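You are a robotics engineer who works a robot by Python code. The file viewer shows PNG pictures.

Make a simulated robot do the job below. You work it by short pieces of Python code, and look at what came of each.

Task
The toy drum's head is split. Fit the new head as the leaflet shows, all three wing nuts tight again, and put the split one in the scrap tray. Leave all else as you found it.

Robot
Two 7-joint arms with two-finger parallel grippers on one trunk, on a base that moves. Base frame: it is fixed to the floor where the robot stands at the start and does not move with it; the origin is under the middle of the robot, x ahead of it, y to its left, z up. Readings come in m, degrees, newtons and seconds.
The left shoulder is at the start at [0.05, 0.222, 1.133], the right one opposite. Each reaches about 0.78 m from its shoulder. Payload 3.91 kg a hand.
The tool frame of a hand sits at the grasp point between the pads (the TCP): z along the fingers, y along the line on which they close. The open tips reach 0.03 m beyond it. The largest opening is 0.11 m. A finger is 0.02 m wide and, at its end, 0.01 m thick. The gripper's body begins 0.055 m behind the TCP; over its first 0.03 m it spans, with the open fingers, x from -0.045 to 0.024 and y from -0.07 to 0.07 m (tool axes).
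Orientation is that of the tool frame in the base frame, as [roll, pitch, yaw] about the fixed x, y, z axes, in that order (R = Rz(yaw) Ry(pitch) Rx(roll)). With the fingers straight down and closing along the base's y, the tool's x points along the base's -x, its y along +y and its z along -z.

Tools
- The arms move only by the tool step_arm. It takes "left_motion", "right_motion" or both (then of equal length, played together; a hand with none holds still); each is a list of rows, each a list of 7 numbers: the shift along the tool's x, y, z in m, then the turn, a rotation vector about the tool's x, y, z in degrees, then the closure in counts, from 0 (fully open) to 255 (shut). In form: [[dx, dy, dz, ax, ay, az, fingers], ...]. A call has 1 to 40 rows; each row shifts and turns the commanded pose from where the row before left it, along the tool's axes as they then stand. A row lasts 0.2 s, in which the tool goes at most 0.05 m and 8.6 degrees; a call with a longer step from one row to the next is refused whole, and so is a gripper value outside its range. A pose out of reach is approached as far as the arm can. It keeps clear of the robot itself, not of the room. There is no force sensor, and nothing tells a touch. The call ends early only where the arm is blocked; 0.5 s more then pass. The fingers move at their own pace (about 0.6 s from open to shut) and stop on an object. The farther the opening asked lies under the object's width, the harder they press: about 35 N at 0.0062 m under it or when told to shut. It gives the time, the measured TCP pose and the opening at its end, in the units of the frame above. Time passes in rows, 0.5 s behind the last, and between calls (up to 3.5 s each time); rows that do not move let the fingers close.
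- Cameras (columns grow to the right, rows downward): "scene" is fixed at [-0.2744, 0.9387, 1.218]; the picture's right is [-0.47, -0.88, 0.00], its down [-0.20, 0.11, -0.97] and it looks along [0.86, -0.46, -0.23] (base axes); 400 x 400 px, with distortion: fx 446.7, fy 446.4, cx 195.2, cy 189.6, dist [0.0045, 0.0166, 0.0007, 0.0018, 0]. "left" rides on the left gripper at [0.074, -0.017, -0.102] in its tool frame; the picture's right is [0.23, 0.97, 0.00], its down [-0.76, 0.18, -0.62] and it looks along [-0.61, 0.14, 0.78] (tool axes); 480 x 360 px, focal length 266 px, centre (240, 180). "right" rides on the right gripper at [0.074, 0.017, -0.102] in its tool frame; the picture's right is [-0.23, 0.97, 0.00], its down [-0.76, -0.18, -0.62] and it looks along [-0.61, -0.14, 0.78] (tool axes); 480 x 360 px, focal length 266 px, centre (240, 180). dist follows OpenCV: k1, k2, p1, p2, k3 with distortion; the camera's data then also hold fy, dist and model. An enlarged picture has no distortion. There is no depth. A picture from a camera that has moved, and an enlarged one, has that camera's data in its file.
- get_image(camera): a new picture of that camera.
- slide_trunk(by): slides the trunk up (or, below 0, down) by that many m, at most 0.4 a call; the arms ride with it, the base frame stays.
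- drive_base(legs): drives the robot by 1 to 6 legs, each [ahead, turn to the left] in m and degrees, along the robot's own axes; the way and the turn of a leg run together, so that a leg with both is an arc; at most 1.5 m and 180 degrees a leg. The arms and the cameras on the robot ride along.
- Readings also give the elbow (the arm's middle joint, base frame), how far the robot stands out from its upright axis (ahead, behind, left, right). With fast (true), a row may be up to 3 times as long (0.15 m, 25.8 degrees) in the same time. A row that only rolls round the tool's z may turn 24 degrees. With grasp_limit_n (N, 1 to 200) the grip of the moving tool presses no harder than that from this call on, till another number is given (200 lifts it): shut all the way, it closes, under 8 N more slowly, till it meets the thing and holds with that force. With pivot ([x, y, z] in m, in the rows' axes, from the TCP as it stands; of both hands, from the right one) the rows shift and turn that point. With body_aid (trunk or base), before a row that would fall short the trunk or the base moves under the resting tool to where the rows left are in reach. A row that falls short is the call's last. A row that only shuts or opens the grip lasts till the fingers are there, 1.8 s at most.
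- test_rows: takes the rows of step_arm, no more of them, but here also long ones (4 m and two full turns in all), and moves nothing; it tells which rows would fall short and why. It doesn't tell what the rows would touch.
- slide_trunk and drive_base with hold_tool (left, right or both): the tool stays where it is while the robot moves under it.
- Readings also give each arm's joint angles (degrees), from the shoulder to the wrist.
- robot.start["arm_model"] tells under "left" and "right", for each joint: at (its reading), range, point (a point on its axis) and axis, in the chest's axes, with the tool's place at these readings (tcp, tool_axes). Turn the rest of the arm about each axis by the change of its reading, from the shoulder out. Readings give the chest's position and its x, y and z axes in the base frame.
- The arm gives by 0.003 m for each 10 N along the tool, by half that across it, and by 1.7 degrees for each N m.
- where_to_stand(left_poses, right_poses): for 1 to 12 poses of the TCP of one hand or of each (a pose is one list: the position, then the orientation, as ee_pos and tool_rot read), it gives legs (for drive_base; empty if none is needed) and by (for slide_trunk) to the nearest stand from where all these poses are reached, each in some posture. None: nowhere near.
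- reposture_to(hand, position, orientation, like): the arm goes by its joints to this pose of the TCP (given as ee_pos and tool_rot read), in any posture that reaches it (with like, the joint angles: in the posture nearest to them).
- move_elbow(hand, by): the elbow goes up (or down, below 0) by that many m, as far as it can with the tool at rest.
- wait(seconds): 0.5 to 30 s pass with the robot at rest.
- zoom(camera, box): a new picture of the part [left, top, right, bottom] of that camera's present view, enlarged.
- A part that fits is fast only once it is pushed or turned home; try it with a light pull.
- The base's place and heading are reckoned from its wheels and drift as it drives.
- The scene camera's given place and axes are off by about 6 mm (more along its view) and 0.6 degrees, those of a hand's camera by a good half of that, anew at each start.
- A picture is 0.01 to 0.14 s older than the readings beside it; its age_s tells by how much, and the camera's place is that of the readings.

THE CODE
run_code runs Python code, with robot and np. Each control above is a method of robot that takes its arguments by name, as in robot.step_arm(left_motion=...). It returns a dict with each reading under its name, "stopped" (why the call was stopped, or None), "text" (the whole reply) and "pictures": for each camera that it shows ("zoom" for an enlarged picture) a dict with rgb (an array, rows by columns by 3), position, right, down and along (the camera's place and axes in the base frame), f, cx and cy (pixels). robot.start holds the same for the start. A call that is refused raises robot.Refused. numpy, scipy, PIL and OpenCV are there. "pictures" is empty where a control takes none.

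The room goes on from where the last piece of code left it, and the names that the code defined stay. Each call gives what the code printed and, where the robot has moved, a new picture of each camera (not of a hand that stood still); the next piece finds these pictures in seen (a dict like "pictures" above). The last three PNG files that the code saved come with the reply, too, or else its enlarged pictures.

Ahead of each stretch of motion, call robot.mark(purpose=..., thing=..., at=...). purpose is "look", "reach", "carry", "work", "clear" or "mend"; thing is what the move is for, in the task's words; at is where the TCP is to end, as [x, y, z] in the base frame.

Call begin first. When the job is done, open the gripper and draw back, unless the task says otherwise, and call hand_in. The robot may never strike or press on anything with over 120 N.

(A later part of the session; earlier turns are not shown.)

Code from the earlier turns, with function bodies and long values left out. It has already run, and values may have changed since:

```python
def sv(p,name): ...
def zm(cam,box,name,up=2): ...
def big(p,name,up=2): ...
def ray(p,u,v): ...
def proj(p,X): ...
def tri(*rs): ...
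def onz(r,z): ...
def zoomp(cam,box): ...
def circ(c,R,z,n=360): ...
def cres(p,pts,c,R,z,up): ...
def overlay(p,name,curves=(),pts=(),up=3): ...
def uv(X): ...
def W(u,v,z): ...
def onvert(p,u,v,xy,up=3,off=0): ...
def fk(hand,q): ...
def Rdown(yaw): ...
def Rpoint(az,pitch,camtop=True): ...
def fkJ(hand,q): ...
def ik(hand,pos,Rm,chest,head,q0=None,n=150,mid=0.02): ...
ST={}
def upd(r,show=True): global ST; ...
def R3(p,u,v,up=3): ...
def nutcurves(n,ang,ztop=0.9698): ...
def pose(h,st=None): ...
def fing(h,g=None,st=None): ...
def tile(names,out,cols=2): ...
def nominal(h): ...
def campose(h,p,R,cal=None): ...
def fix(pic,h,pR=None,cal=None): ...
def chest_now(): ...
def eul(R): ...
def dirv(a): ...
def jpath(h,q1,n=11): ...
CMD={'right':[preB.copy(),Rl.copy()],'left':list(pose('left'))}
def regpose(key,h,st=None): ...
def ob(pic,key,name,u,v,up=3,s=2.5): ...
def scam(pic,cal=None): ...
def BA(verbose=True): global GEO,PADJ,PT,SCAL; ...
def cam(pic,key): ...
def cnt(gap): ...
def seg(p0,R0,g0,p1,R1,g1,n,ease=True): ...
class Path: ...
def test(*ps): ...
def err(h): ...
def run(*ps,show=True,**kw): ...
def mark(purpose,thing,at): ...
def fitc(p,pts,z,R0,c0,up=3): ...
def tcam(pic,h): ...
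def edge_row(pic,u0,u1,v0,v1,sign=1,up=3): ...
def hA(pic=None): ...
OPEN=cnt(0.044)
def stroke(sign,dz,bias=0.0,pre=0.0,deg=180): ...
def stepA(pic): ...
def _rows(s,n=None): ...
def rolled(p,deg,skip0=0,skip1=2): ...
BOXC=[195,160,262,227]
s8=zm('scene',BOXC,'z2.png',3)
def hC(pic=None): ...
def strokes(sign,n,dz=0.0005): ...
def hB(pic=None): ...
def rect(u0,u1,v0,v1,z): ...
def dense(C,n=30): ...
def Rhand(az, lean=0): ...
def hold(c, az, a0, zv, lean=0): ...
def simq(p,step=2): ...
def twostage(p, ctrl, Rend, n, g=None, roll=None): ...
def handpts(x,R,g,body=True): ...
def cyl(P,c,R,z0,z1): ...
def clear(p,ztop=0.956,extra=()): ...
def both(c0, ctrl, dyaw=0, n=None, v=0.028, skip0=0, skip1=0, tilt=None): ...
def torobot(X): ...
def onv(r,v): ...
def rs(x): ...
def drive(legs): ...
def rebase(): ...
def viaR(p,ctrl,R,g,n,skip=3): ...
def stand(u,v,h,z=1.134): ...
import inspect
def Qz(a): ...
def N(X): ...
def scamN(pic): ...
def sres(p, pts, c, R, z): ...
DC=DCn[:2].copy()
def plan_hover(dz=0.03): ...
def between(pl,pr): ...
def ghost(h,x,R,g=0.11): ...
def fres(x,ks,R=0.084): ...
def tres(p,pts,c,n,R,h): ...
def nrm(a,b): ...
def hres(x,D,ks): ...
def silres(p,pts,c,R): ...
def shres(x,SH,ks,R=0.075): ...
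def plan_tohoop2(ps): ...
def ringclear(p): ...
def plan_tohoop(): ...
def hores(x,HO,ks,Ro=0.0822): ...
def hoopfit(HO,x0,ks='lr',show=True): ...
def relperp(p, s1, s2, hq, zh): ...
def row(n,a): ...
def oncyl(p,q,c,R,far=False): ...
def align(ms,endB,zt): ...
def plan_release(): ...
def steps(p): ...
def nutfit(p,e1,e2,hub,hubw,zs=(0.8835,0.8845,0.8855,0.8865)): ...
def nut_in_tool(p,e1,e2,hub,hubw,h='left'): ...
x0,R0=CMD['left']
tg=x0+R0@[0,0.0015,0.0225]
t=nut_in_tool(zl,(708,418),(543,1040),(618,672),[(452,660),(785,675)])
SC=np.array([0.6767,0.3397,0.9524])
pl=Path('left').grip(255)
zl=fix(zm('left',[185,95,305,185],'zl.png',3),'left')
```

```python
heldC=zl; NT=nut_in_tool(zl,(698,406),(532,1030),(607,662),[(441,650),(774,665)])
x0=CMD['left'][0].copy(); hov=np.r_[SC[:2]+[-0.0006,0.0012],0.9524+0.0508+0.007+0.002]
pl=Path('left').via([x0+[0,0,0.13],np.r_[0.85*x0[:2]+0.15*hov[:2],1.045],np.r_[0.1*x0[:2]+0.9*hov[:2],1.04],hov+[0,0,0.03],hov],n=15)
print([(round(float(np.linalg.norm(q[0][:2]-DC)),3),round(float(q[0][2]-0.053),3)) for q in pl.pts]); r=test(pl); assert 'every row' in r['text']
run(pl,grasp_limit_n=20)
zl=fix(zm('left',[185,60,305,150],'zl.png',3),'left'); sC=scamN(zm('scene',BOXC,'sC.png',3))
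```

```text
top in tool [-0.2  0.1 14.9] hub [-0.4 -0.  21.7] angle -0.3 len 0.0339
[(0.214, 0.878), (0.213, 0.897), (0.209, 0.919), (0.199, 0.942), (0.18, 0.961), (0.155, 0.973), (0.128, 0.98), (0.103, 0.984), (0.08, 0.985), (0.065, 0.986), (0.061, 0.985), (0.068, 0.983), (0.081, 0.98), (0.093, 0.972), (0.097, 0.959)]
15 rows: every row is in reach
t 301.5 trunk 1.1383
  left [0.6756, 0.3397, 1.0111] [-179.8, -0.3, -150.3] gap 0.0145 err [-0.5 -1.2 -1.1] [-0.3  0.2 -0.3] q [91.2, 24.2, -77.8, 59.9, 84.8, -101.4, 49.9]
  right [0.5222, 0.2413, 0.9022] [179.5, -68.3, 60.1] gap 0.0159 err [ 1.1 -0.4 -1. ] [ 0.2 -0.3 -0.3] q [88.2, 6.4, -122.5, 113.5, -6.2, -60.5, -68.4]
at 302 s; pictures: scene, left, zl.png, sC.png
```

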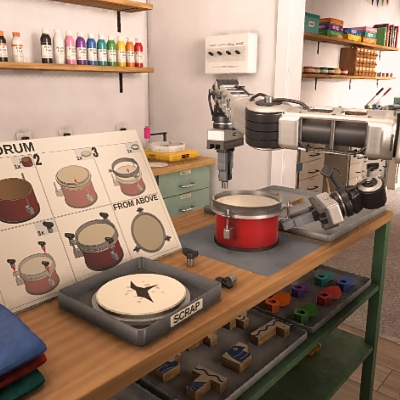

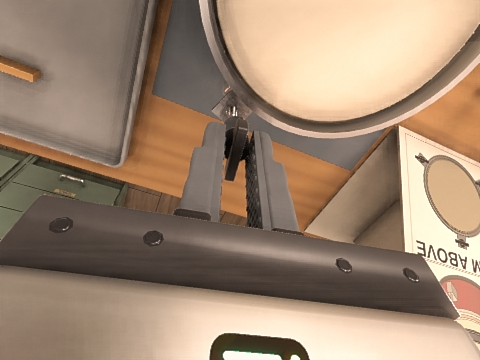

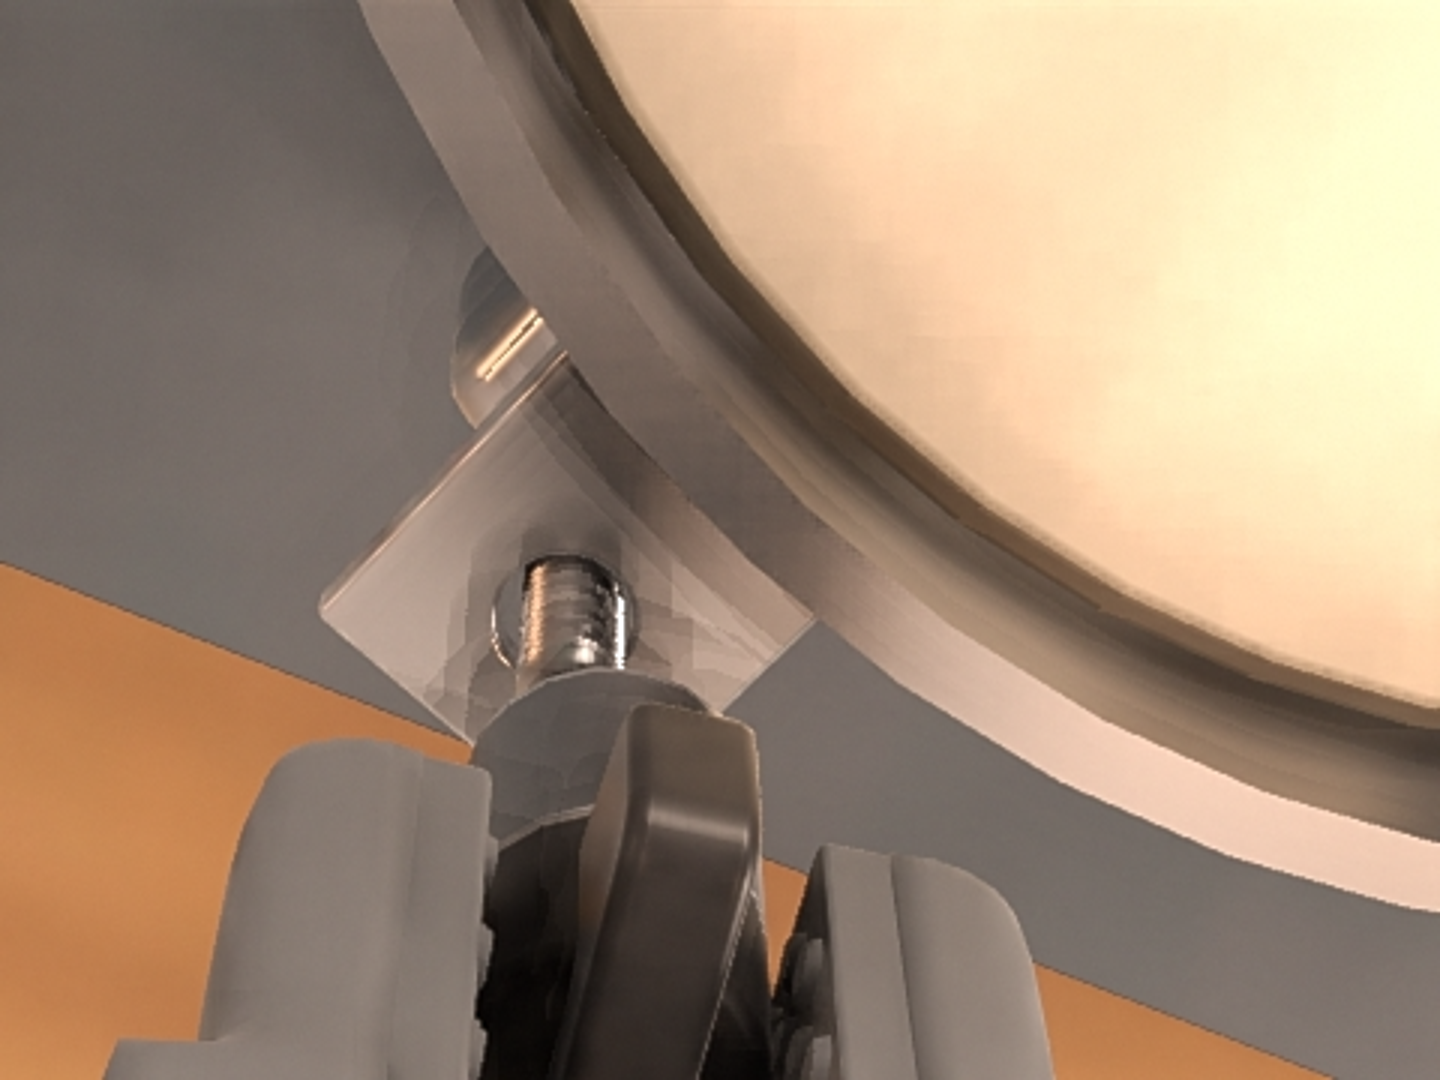

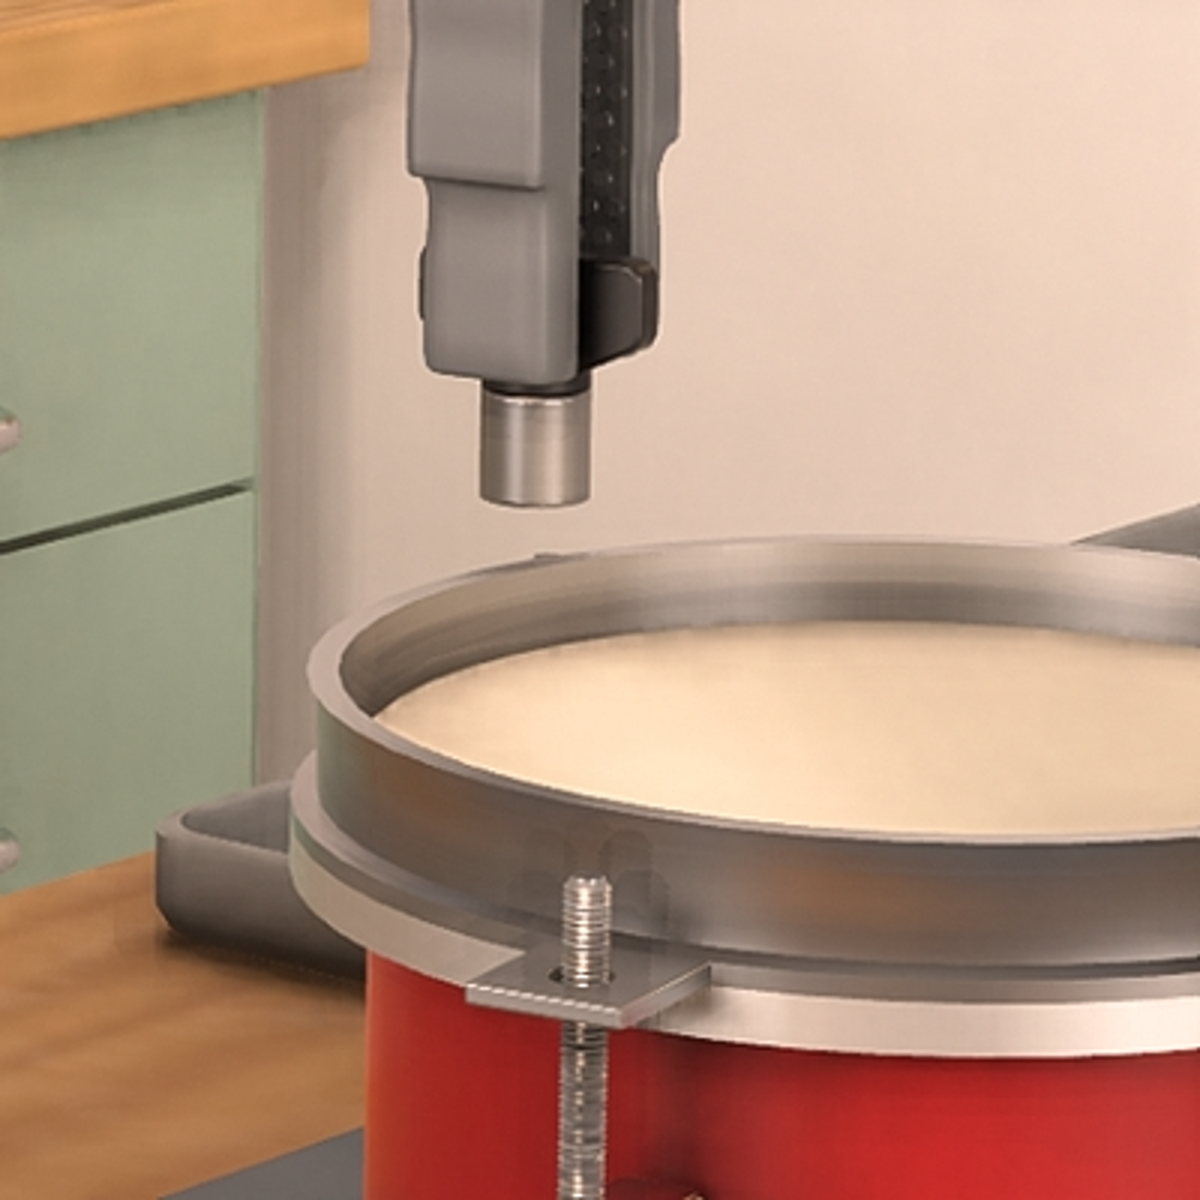

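```python
def stud_offset(zl,s1,s2,NT,sc,nutpx,studpx):
    x,R=zl['tool']; Xn=x+R@(NT+[0,0,0.036]); o,d1=R3(zl,*s1); _,d2=R3(zl,*s2); d=(d1+d2)/2; n1=np.cross(d,[0,0,1.]); n1/=np.linalg.norm(n1); b1=(Xn-o)@n1
    o,d=R3(sc,*studpx); n2=np.cross(d,[0,0,1.]); n2/=np.linalg.norm(n2); o2,dn=R3(sc,*nutpx); L=np.linalg.norm(Xn-o); b2=(dn*L)@n2
    off=np.linalg.solve(np.array([n1[:2],n2[:2]]),[b1,b2]); gap=((dn*L)-(d*L))[2]/ (1-d[2]**2)
    print('nut - stud (mm)',(1000*off).round(2),'perp',round(1000*b1,2),round(1000*b2,2),'gap',round(1000*gap,1),'nut bottom',Xn.round(4),'stud',(Xn[:2]-off).round(4)); return off,gap
off,gap=stud_offset(zl,(575,600),(572,670),NT,sC,(535,494),(548,555))
print(onz(R3(zl,565,624),0.9395).round(4))
```

```text
nut - stud (mm) [-0.81  2.85] perp -2.72 -2.0 gap 8.9 nut bottom [0.6756 0.3396 0.9602] stud [0.6764 0.3368]
[0.6774 0.3369 0.9395]
at 302 s; pictures: none, as the robot has not moved
```

```python
pl=Path('left'); pl.to(pl.p+[0.0009,-0.0028,-0.0055],n=2); run(pl,grasp_limit_n=20)
zl=fix(zm('left',[185,60,305,150],'zl.png',3),'left'); sC=scamN(zm('scene',BOXC,'sC.png',3))
```

```text
t 302.4 trunk 1.1383
  left [0.677, 0.3359, 1.0061] [-179.8, -0.3, -150.3] gap 0.0145 err [ 0.  -2.2 -0.6] [-0.3  0.2 -0.3] q [90.6, 23.8, -77.9, 59.9, 84.5, -100.9, 50.3]
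  right [0.5222, 0.2413, 0.9022] [179.5, -68.3, 60.1] gap 0.0159 err [ 1.1 -0.4 -1. ] [ 0.2 -0.3 -0.3] q [88.2, 6.4, -122.5, 113.5, -6.2, -60.5, -68.4]
at 302 s; pictures: scene, left, zl.png, sC.png
```

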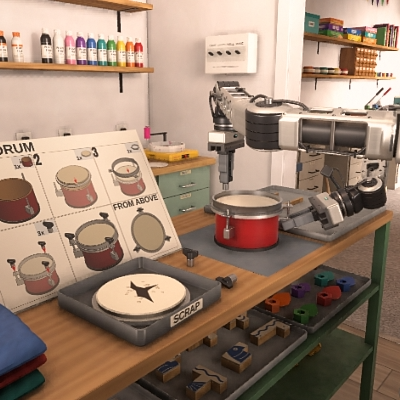

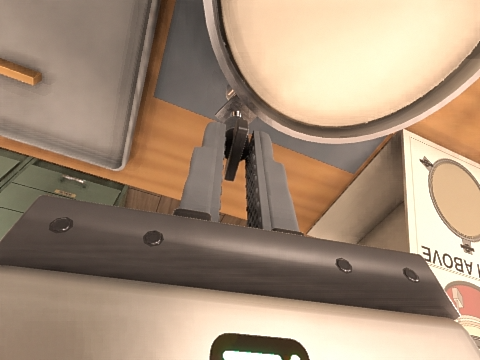

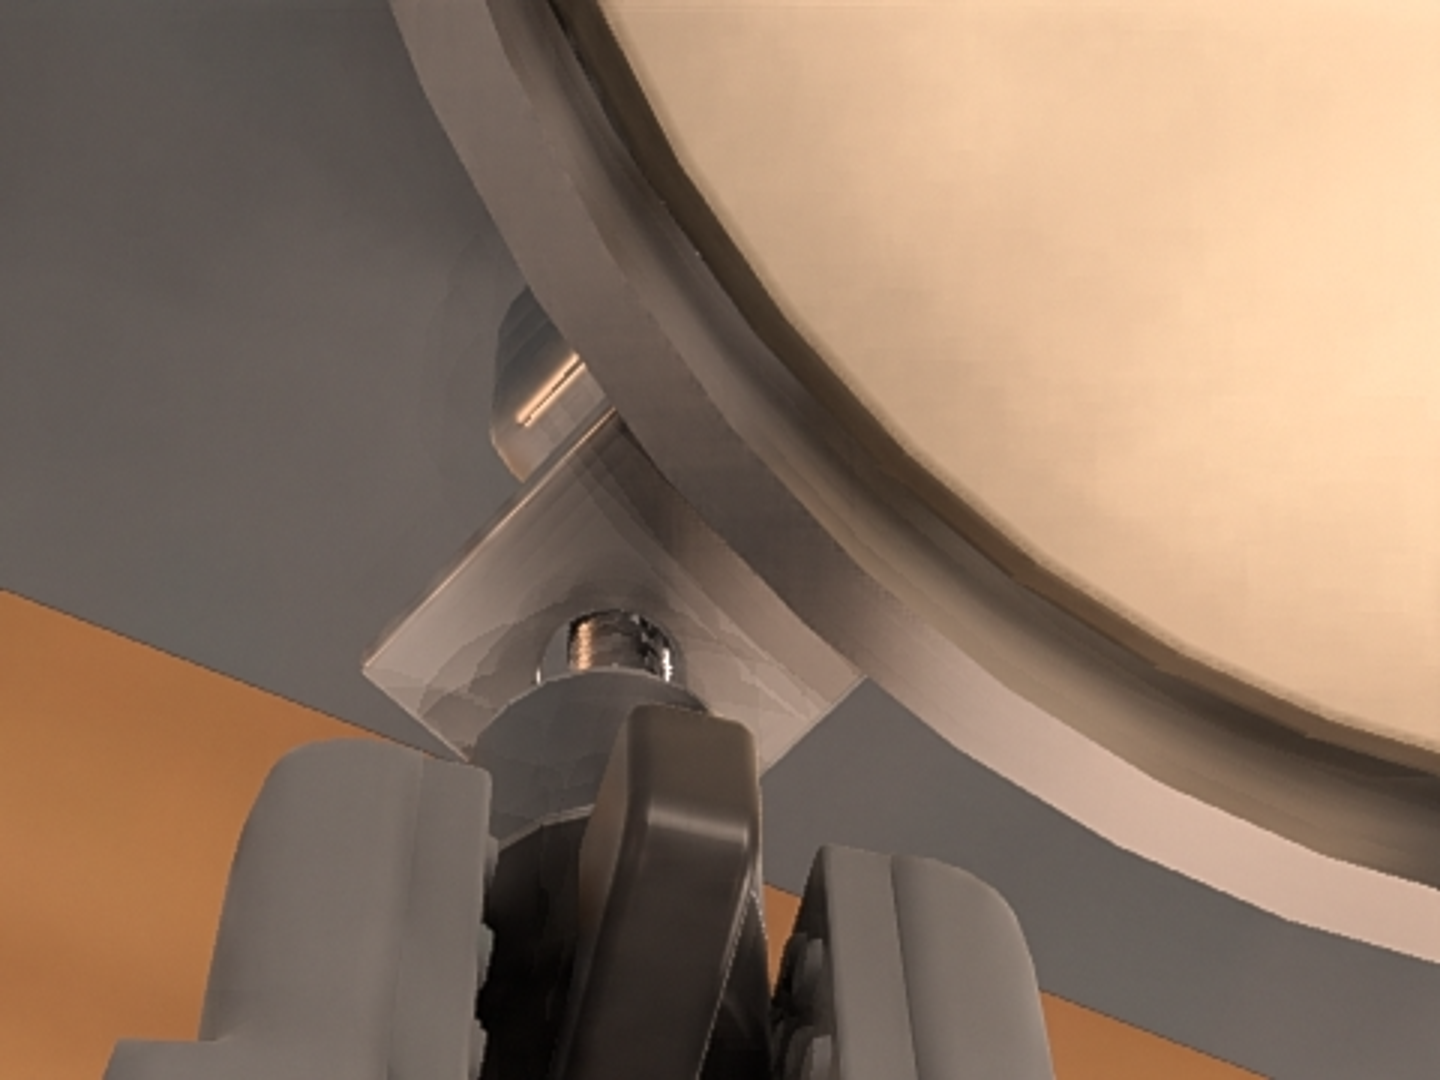

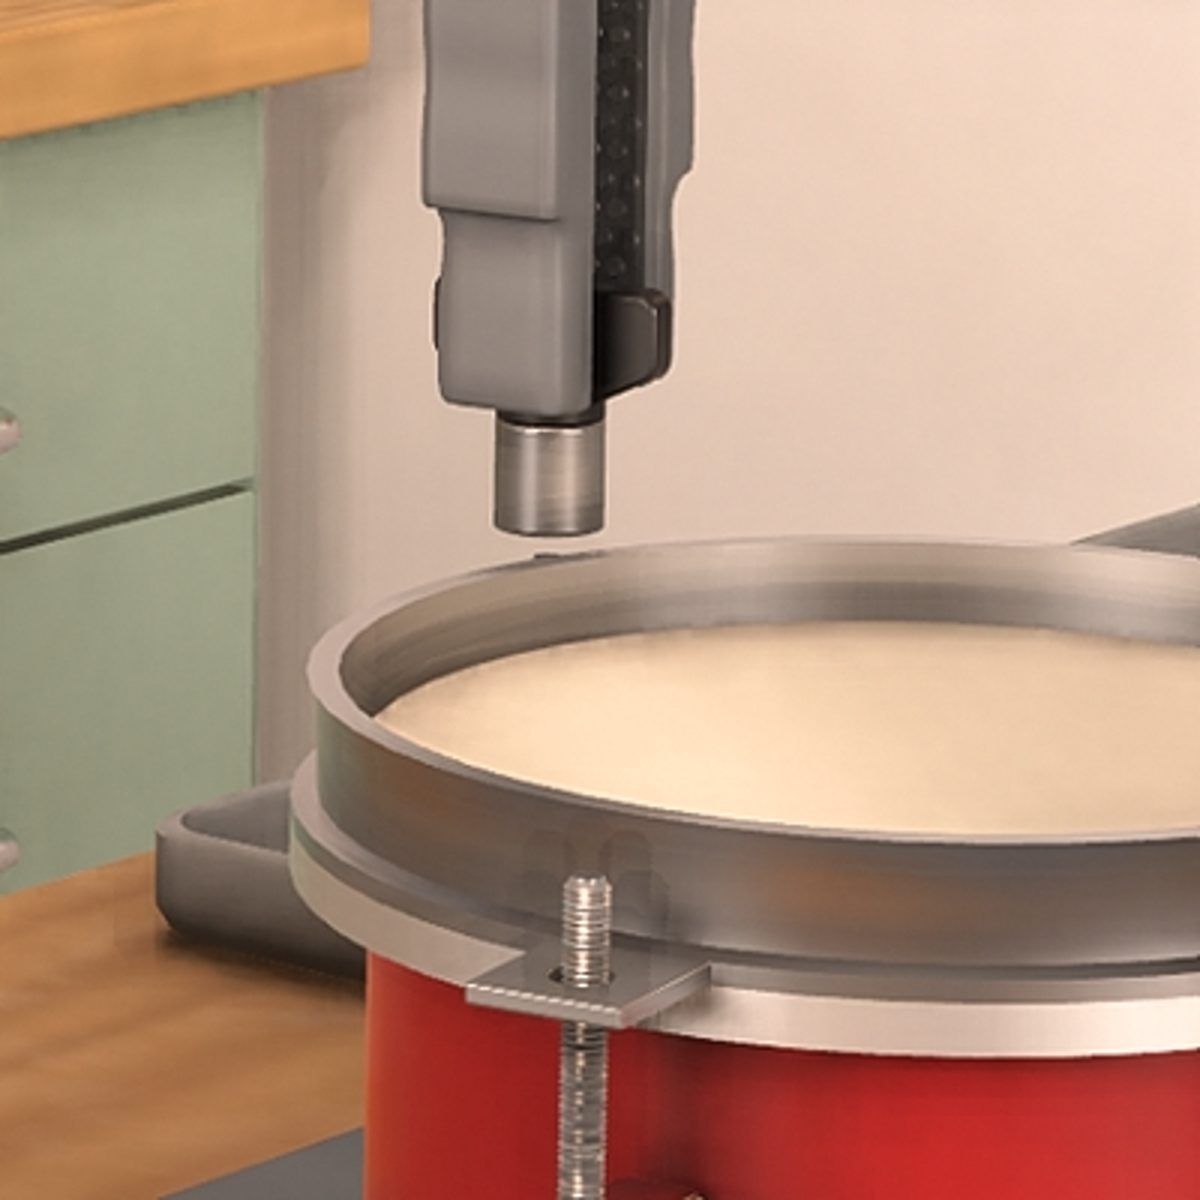

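```python
off,gap=stud_offset(zl,(621,640),(620,670),NT,sC,(550,524),(548,555))
pl=Path('left'); pl.to(pl.p+np.r_[-0.6*off,-(gap+0.0094+0.0003)],n=4); run(pl,grasp_limit_n=20)
zl=fix(zm('left',[185,95,305,185],'zl.png',3),'left'); sC=scamN(zm('scene',BOXC,'sC.png',3)); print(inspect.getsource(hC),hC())
big(s8,'s8.png',3)
```

```text
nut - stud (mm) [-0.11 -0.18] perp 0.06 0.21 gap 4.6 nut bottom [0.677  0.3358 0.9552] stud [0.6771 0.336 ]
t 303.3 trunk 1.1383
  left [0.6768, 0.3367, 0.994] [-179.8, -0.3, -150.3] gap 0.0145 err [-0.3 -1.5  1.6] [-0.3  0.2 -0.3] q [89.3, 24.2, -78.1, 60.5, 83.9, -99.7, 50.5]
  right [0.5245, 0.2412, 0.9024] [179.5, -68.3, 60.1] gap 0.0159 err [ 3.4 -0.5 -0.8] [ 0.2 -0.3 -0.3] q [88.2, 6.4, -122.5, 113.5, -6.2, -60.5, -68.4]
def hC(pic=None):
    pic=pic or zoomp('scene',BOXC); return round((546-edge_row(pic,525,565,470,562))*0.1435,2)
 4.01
at 303 s; pictures: scene, left, zl.png, sC.png, s8.png
```

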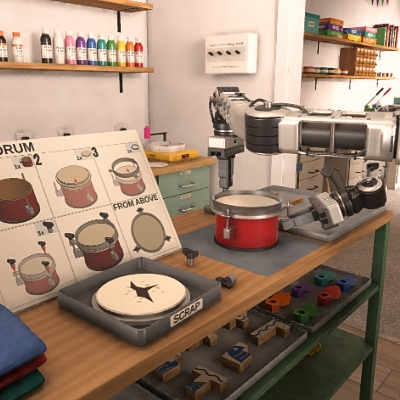

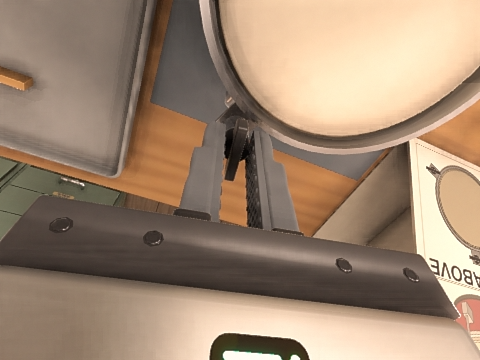

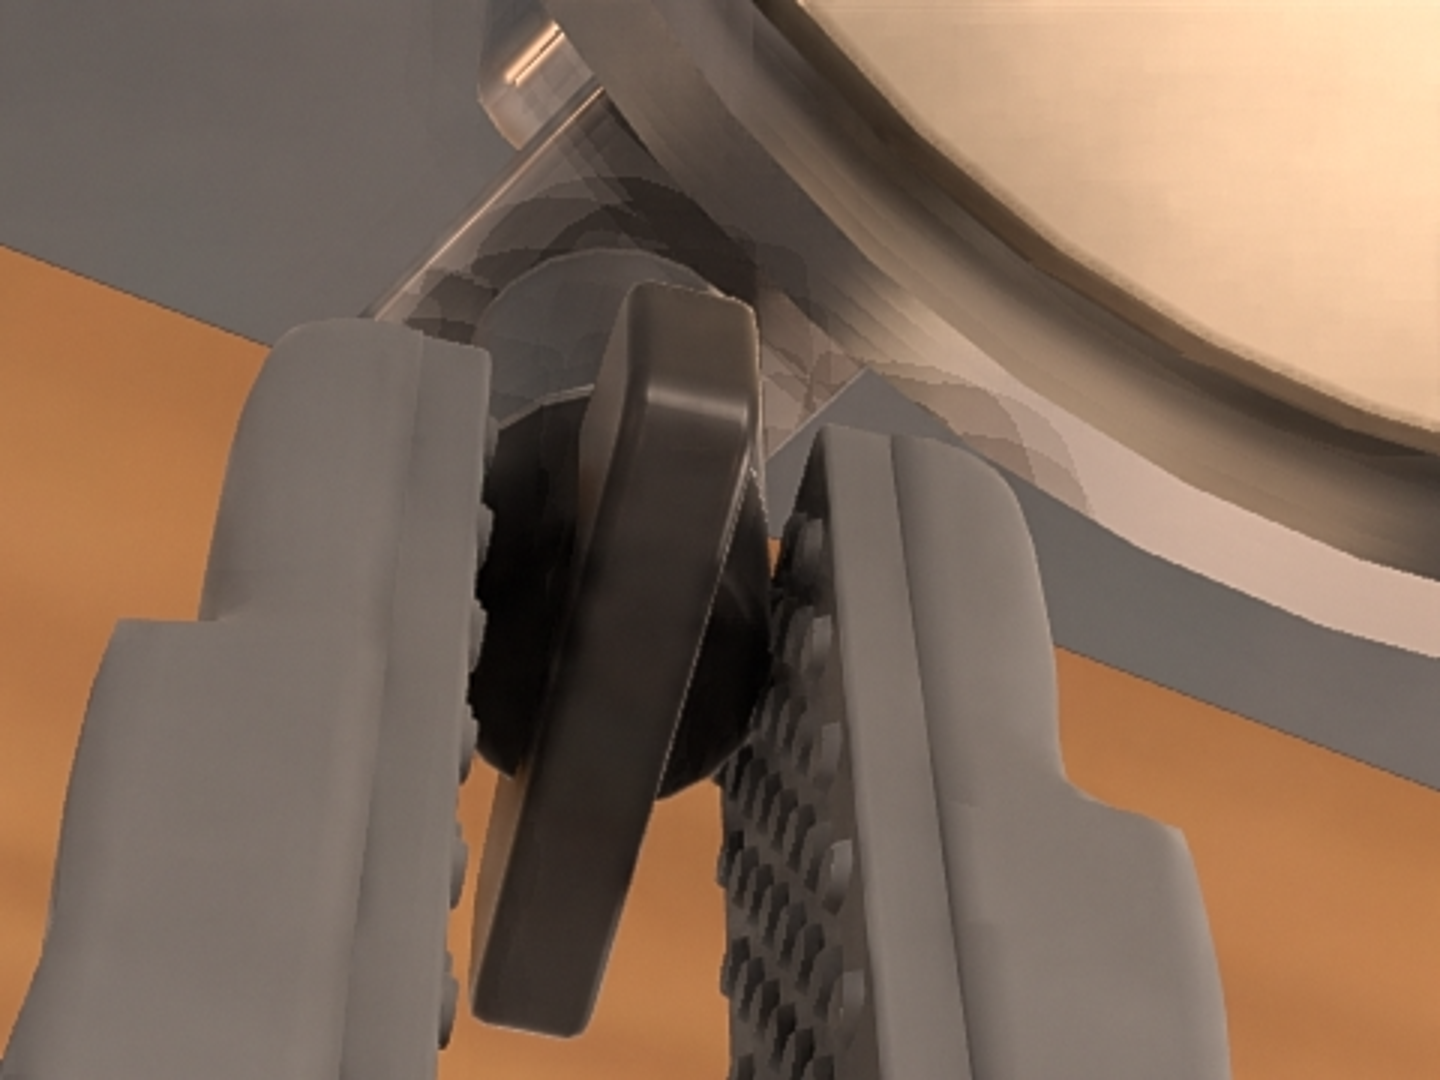

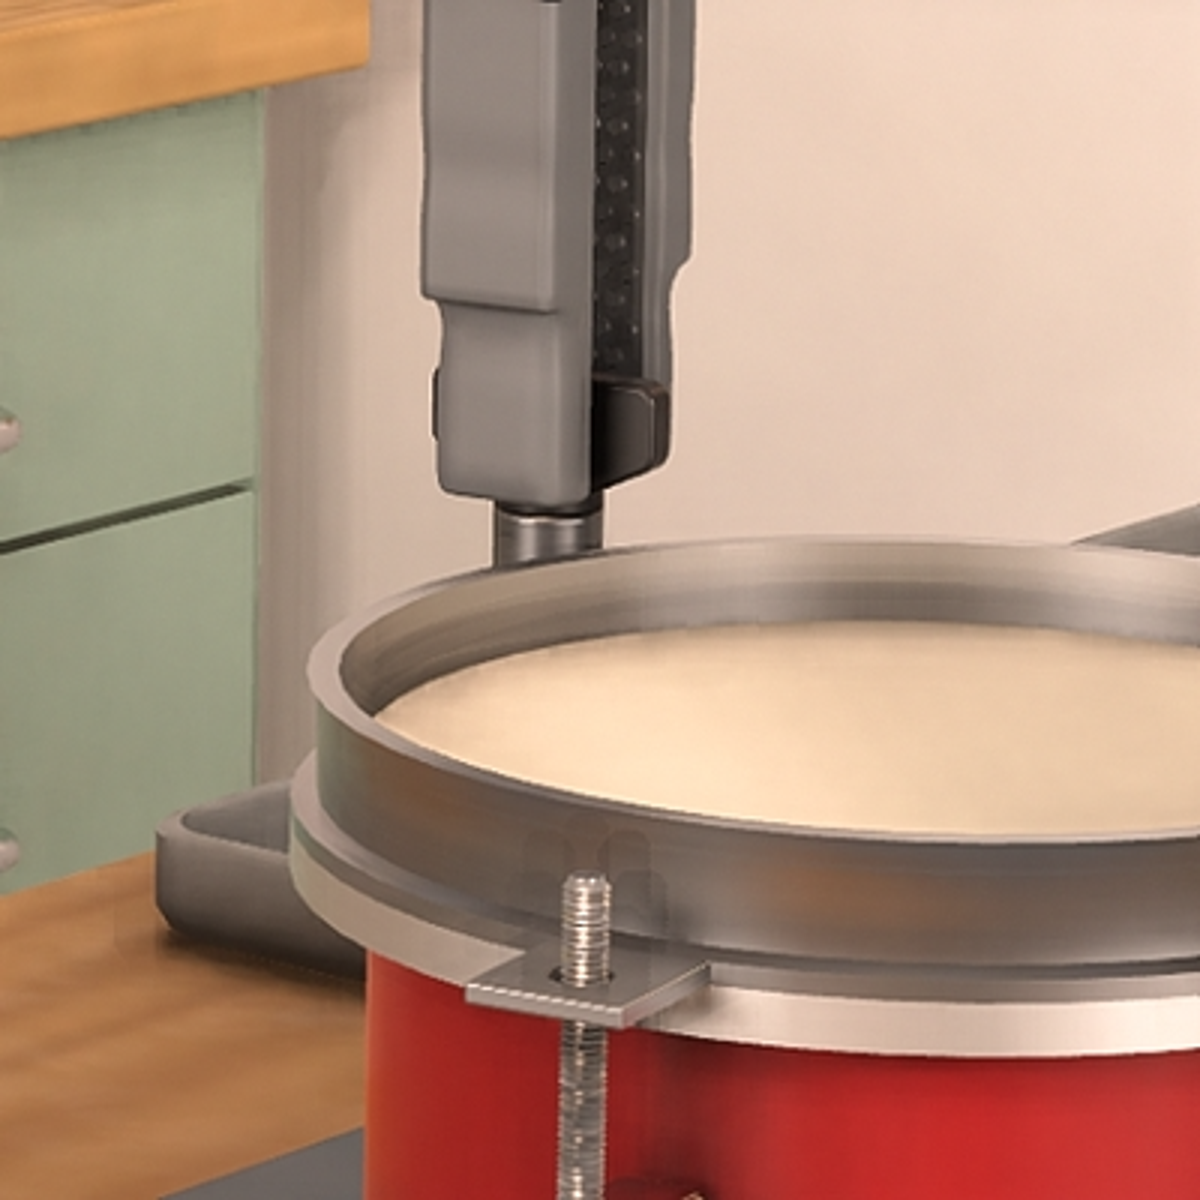

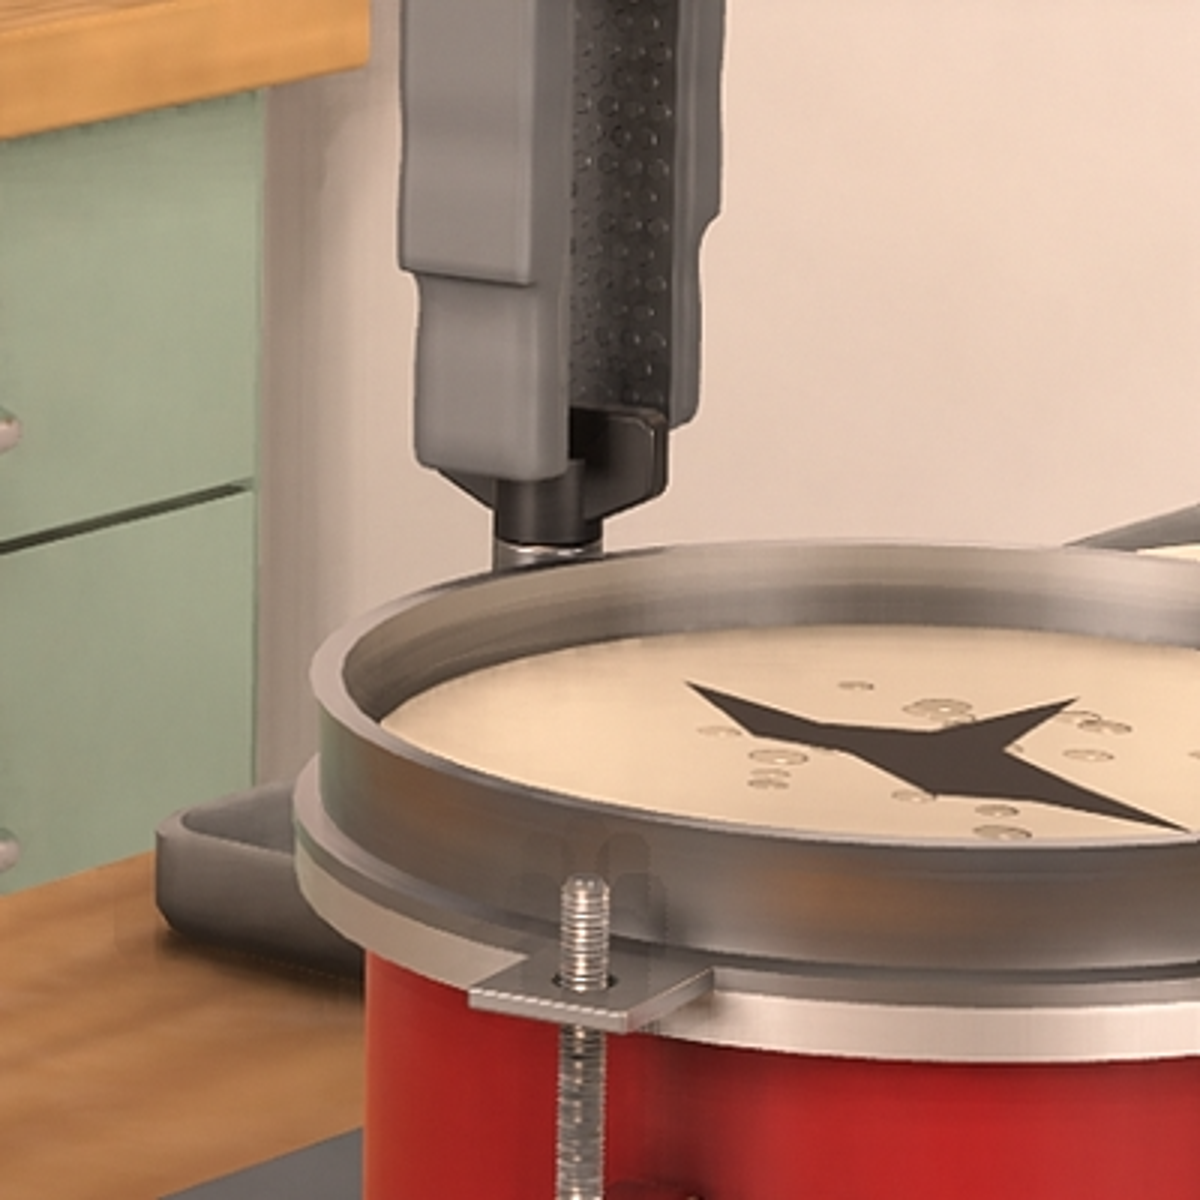

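```python
mark('work','wing nut',np.r_[SC[:2],1.0])
pl=Path('left').twist(-180,-0.0005); run(pl,grasp_limit_n=200)
zl=fix(zm('left',[185,95,305,185],'zl.png',3),'left'); sC=scamN(zm('scene',BOXC,'sC.png',3)); print(hC())
```

```text
t 305.5 trunk 1.1313
  left [0.6781, 0.3379, 0.9925] [179.7, -0.5, 30.0] gap 0.0144 err [ 1.  -0.3  0.6] [-0.  -0.6 -0. ] q [91.1, 24.5, -80.8, 60.8, 86.0, -98.4, -129.1]
  right [0.5244, 0.2412, 0.9024] [179.5, -68.2, 60.1] gap 0.0159 err [ 3.3 -0.5 -0.8] [ 0.1 -0.3 -0.3] q [89.0, 6.5, -122.1, 114.2, -5.3, -60.6, -68.6]
3.51
at 305 s; pictures: scene, left, zl.png, sC.png
```

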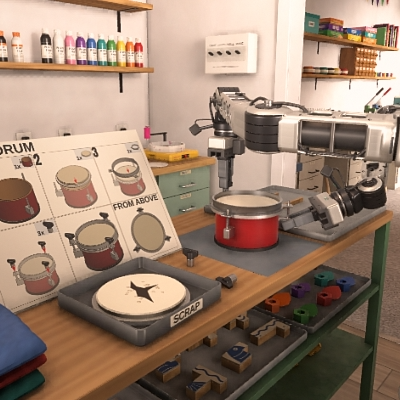

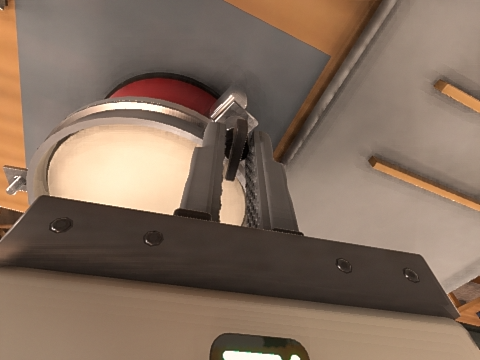

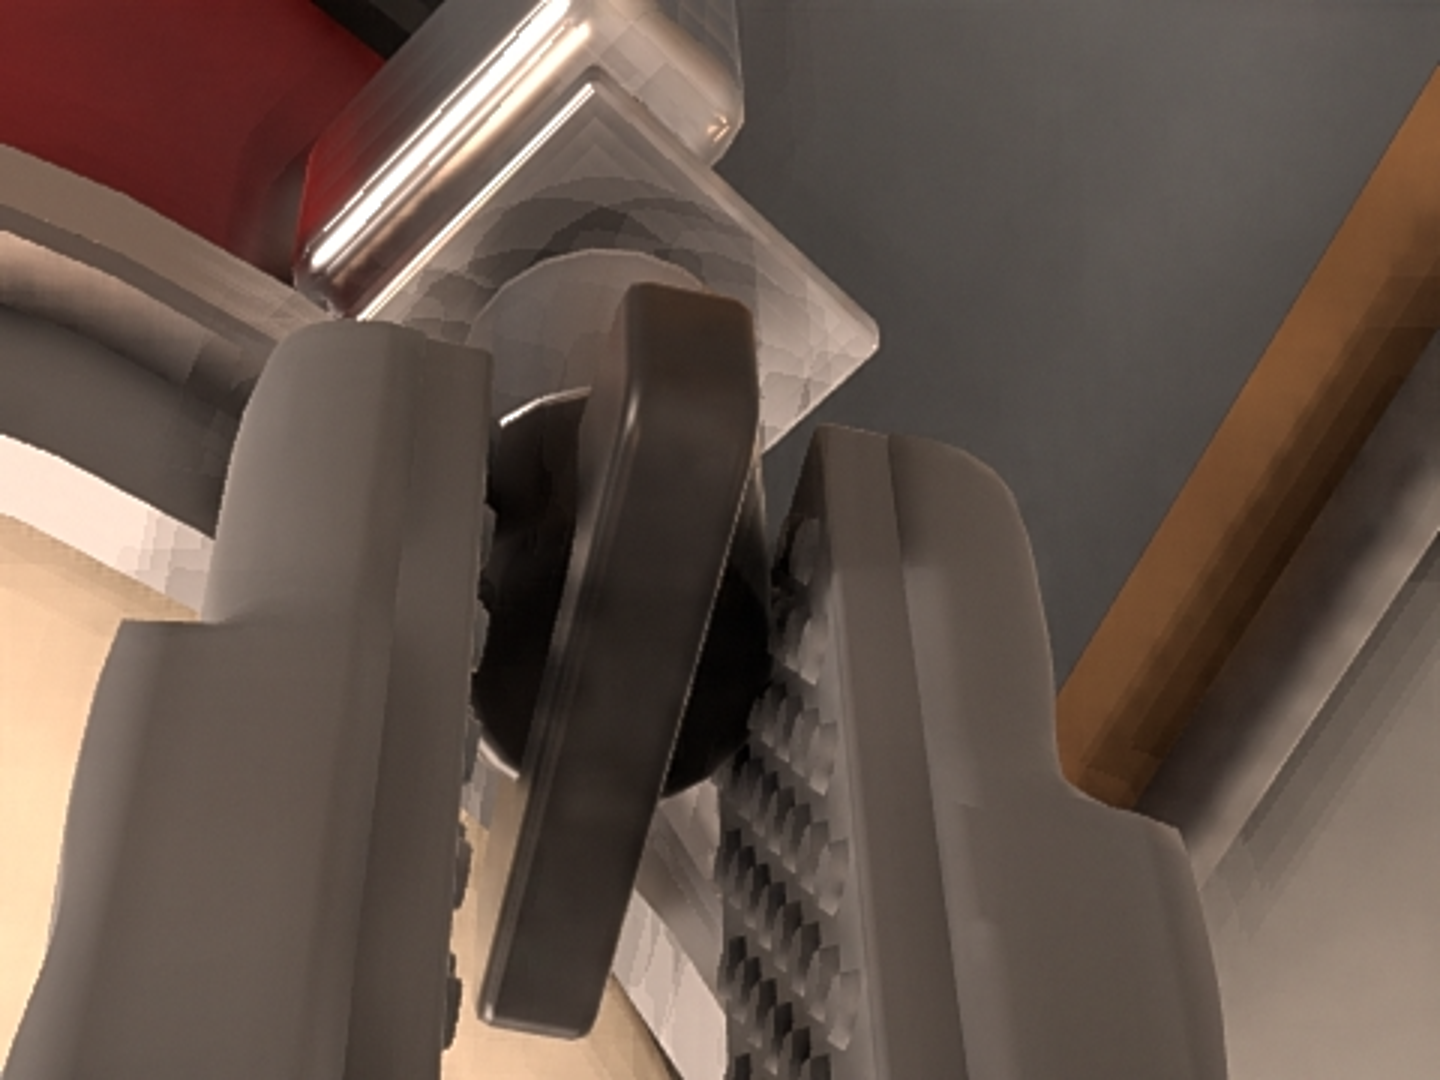

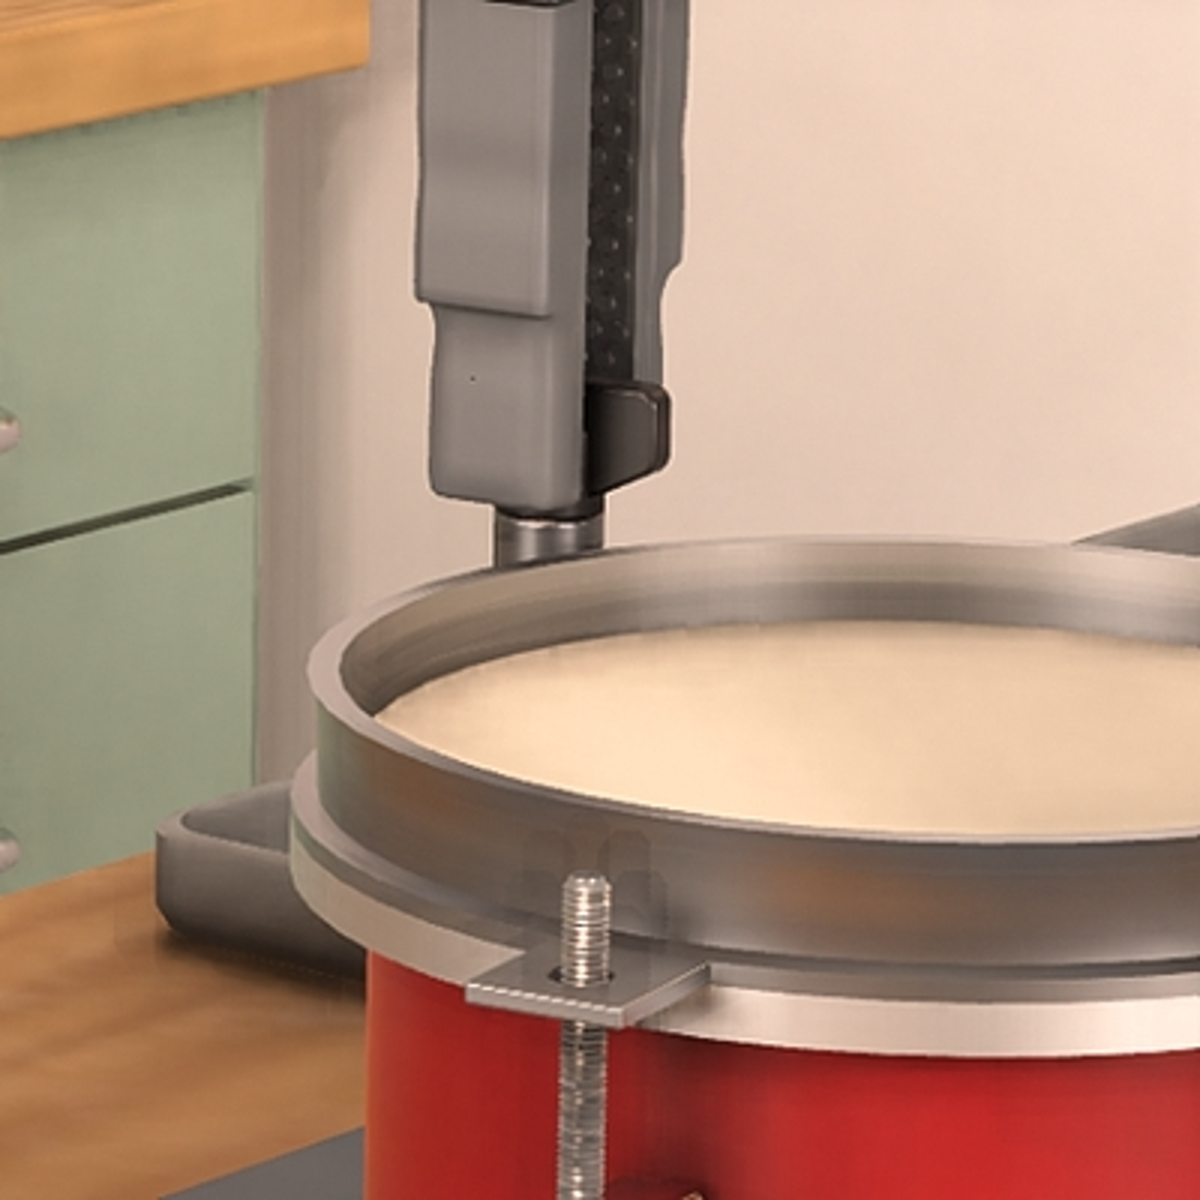

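```python
p=Path('left'); p.grip(OPEN).to(p.p+[0,0,0.0028],n=1).twist(180).grip(255).twist(-180,-0.0005).grip(255)
run(p,show=False); print(ST['left_finger_gap'],err('left'),hC(),ST['t'])
for i in range(5):
    h0=hC(); strokes(-1,1); h1=hC(); print(h1)
    if not (0.35<h0-h1<0.65) or not (0.013<ST['left_finger_gap']<0.016): break
zl=fix(zm('left',[185,95,305,185],'zl.png',3),'left'); sC=scamN(zm('scene',BOXC,'sC.png',3))
```

```text
0.0135 (array([ 2.2, -0.7,  0.7]), array([ 0.1, -0.6, -0.2])) 3.06 310.5
gap 0.0135 err [ 0.9 -0.   0.9] [-0.5 -0.5 -0.3] q7 -129.4 t 315.6
2.65
gap 0.0135 err [ 0.8 -1.8 -0.2] [-0.3 -0.4 -0.6] q7 -129.7 t 320.5
2.17
gap 0.0135 err [ 0.4 -1.4 -0.7] [-0.2 -0.6 -0.3] q7 -129.4 t 325.4
1.71
gap 0.0135 err [ 0.3 -1.2 -0.2] [-0.3 -0.6 -0.4] q7 -129.3 t 330.3
1.24
gap 0.0135 err [ 1.5 -1.4  1. ] [-0.3 -0.3 -0.7] q7 -129.7 t 335.2
0.6
at 335 s; pictures: scene, zl.png, sC.png
```

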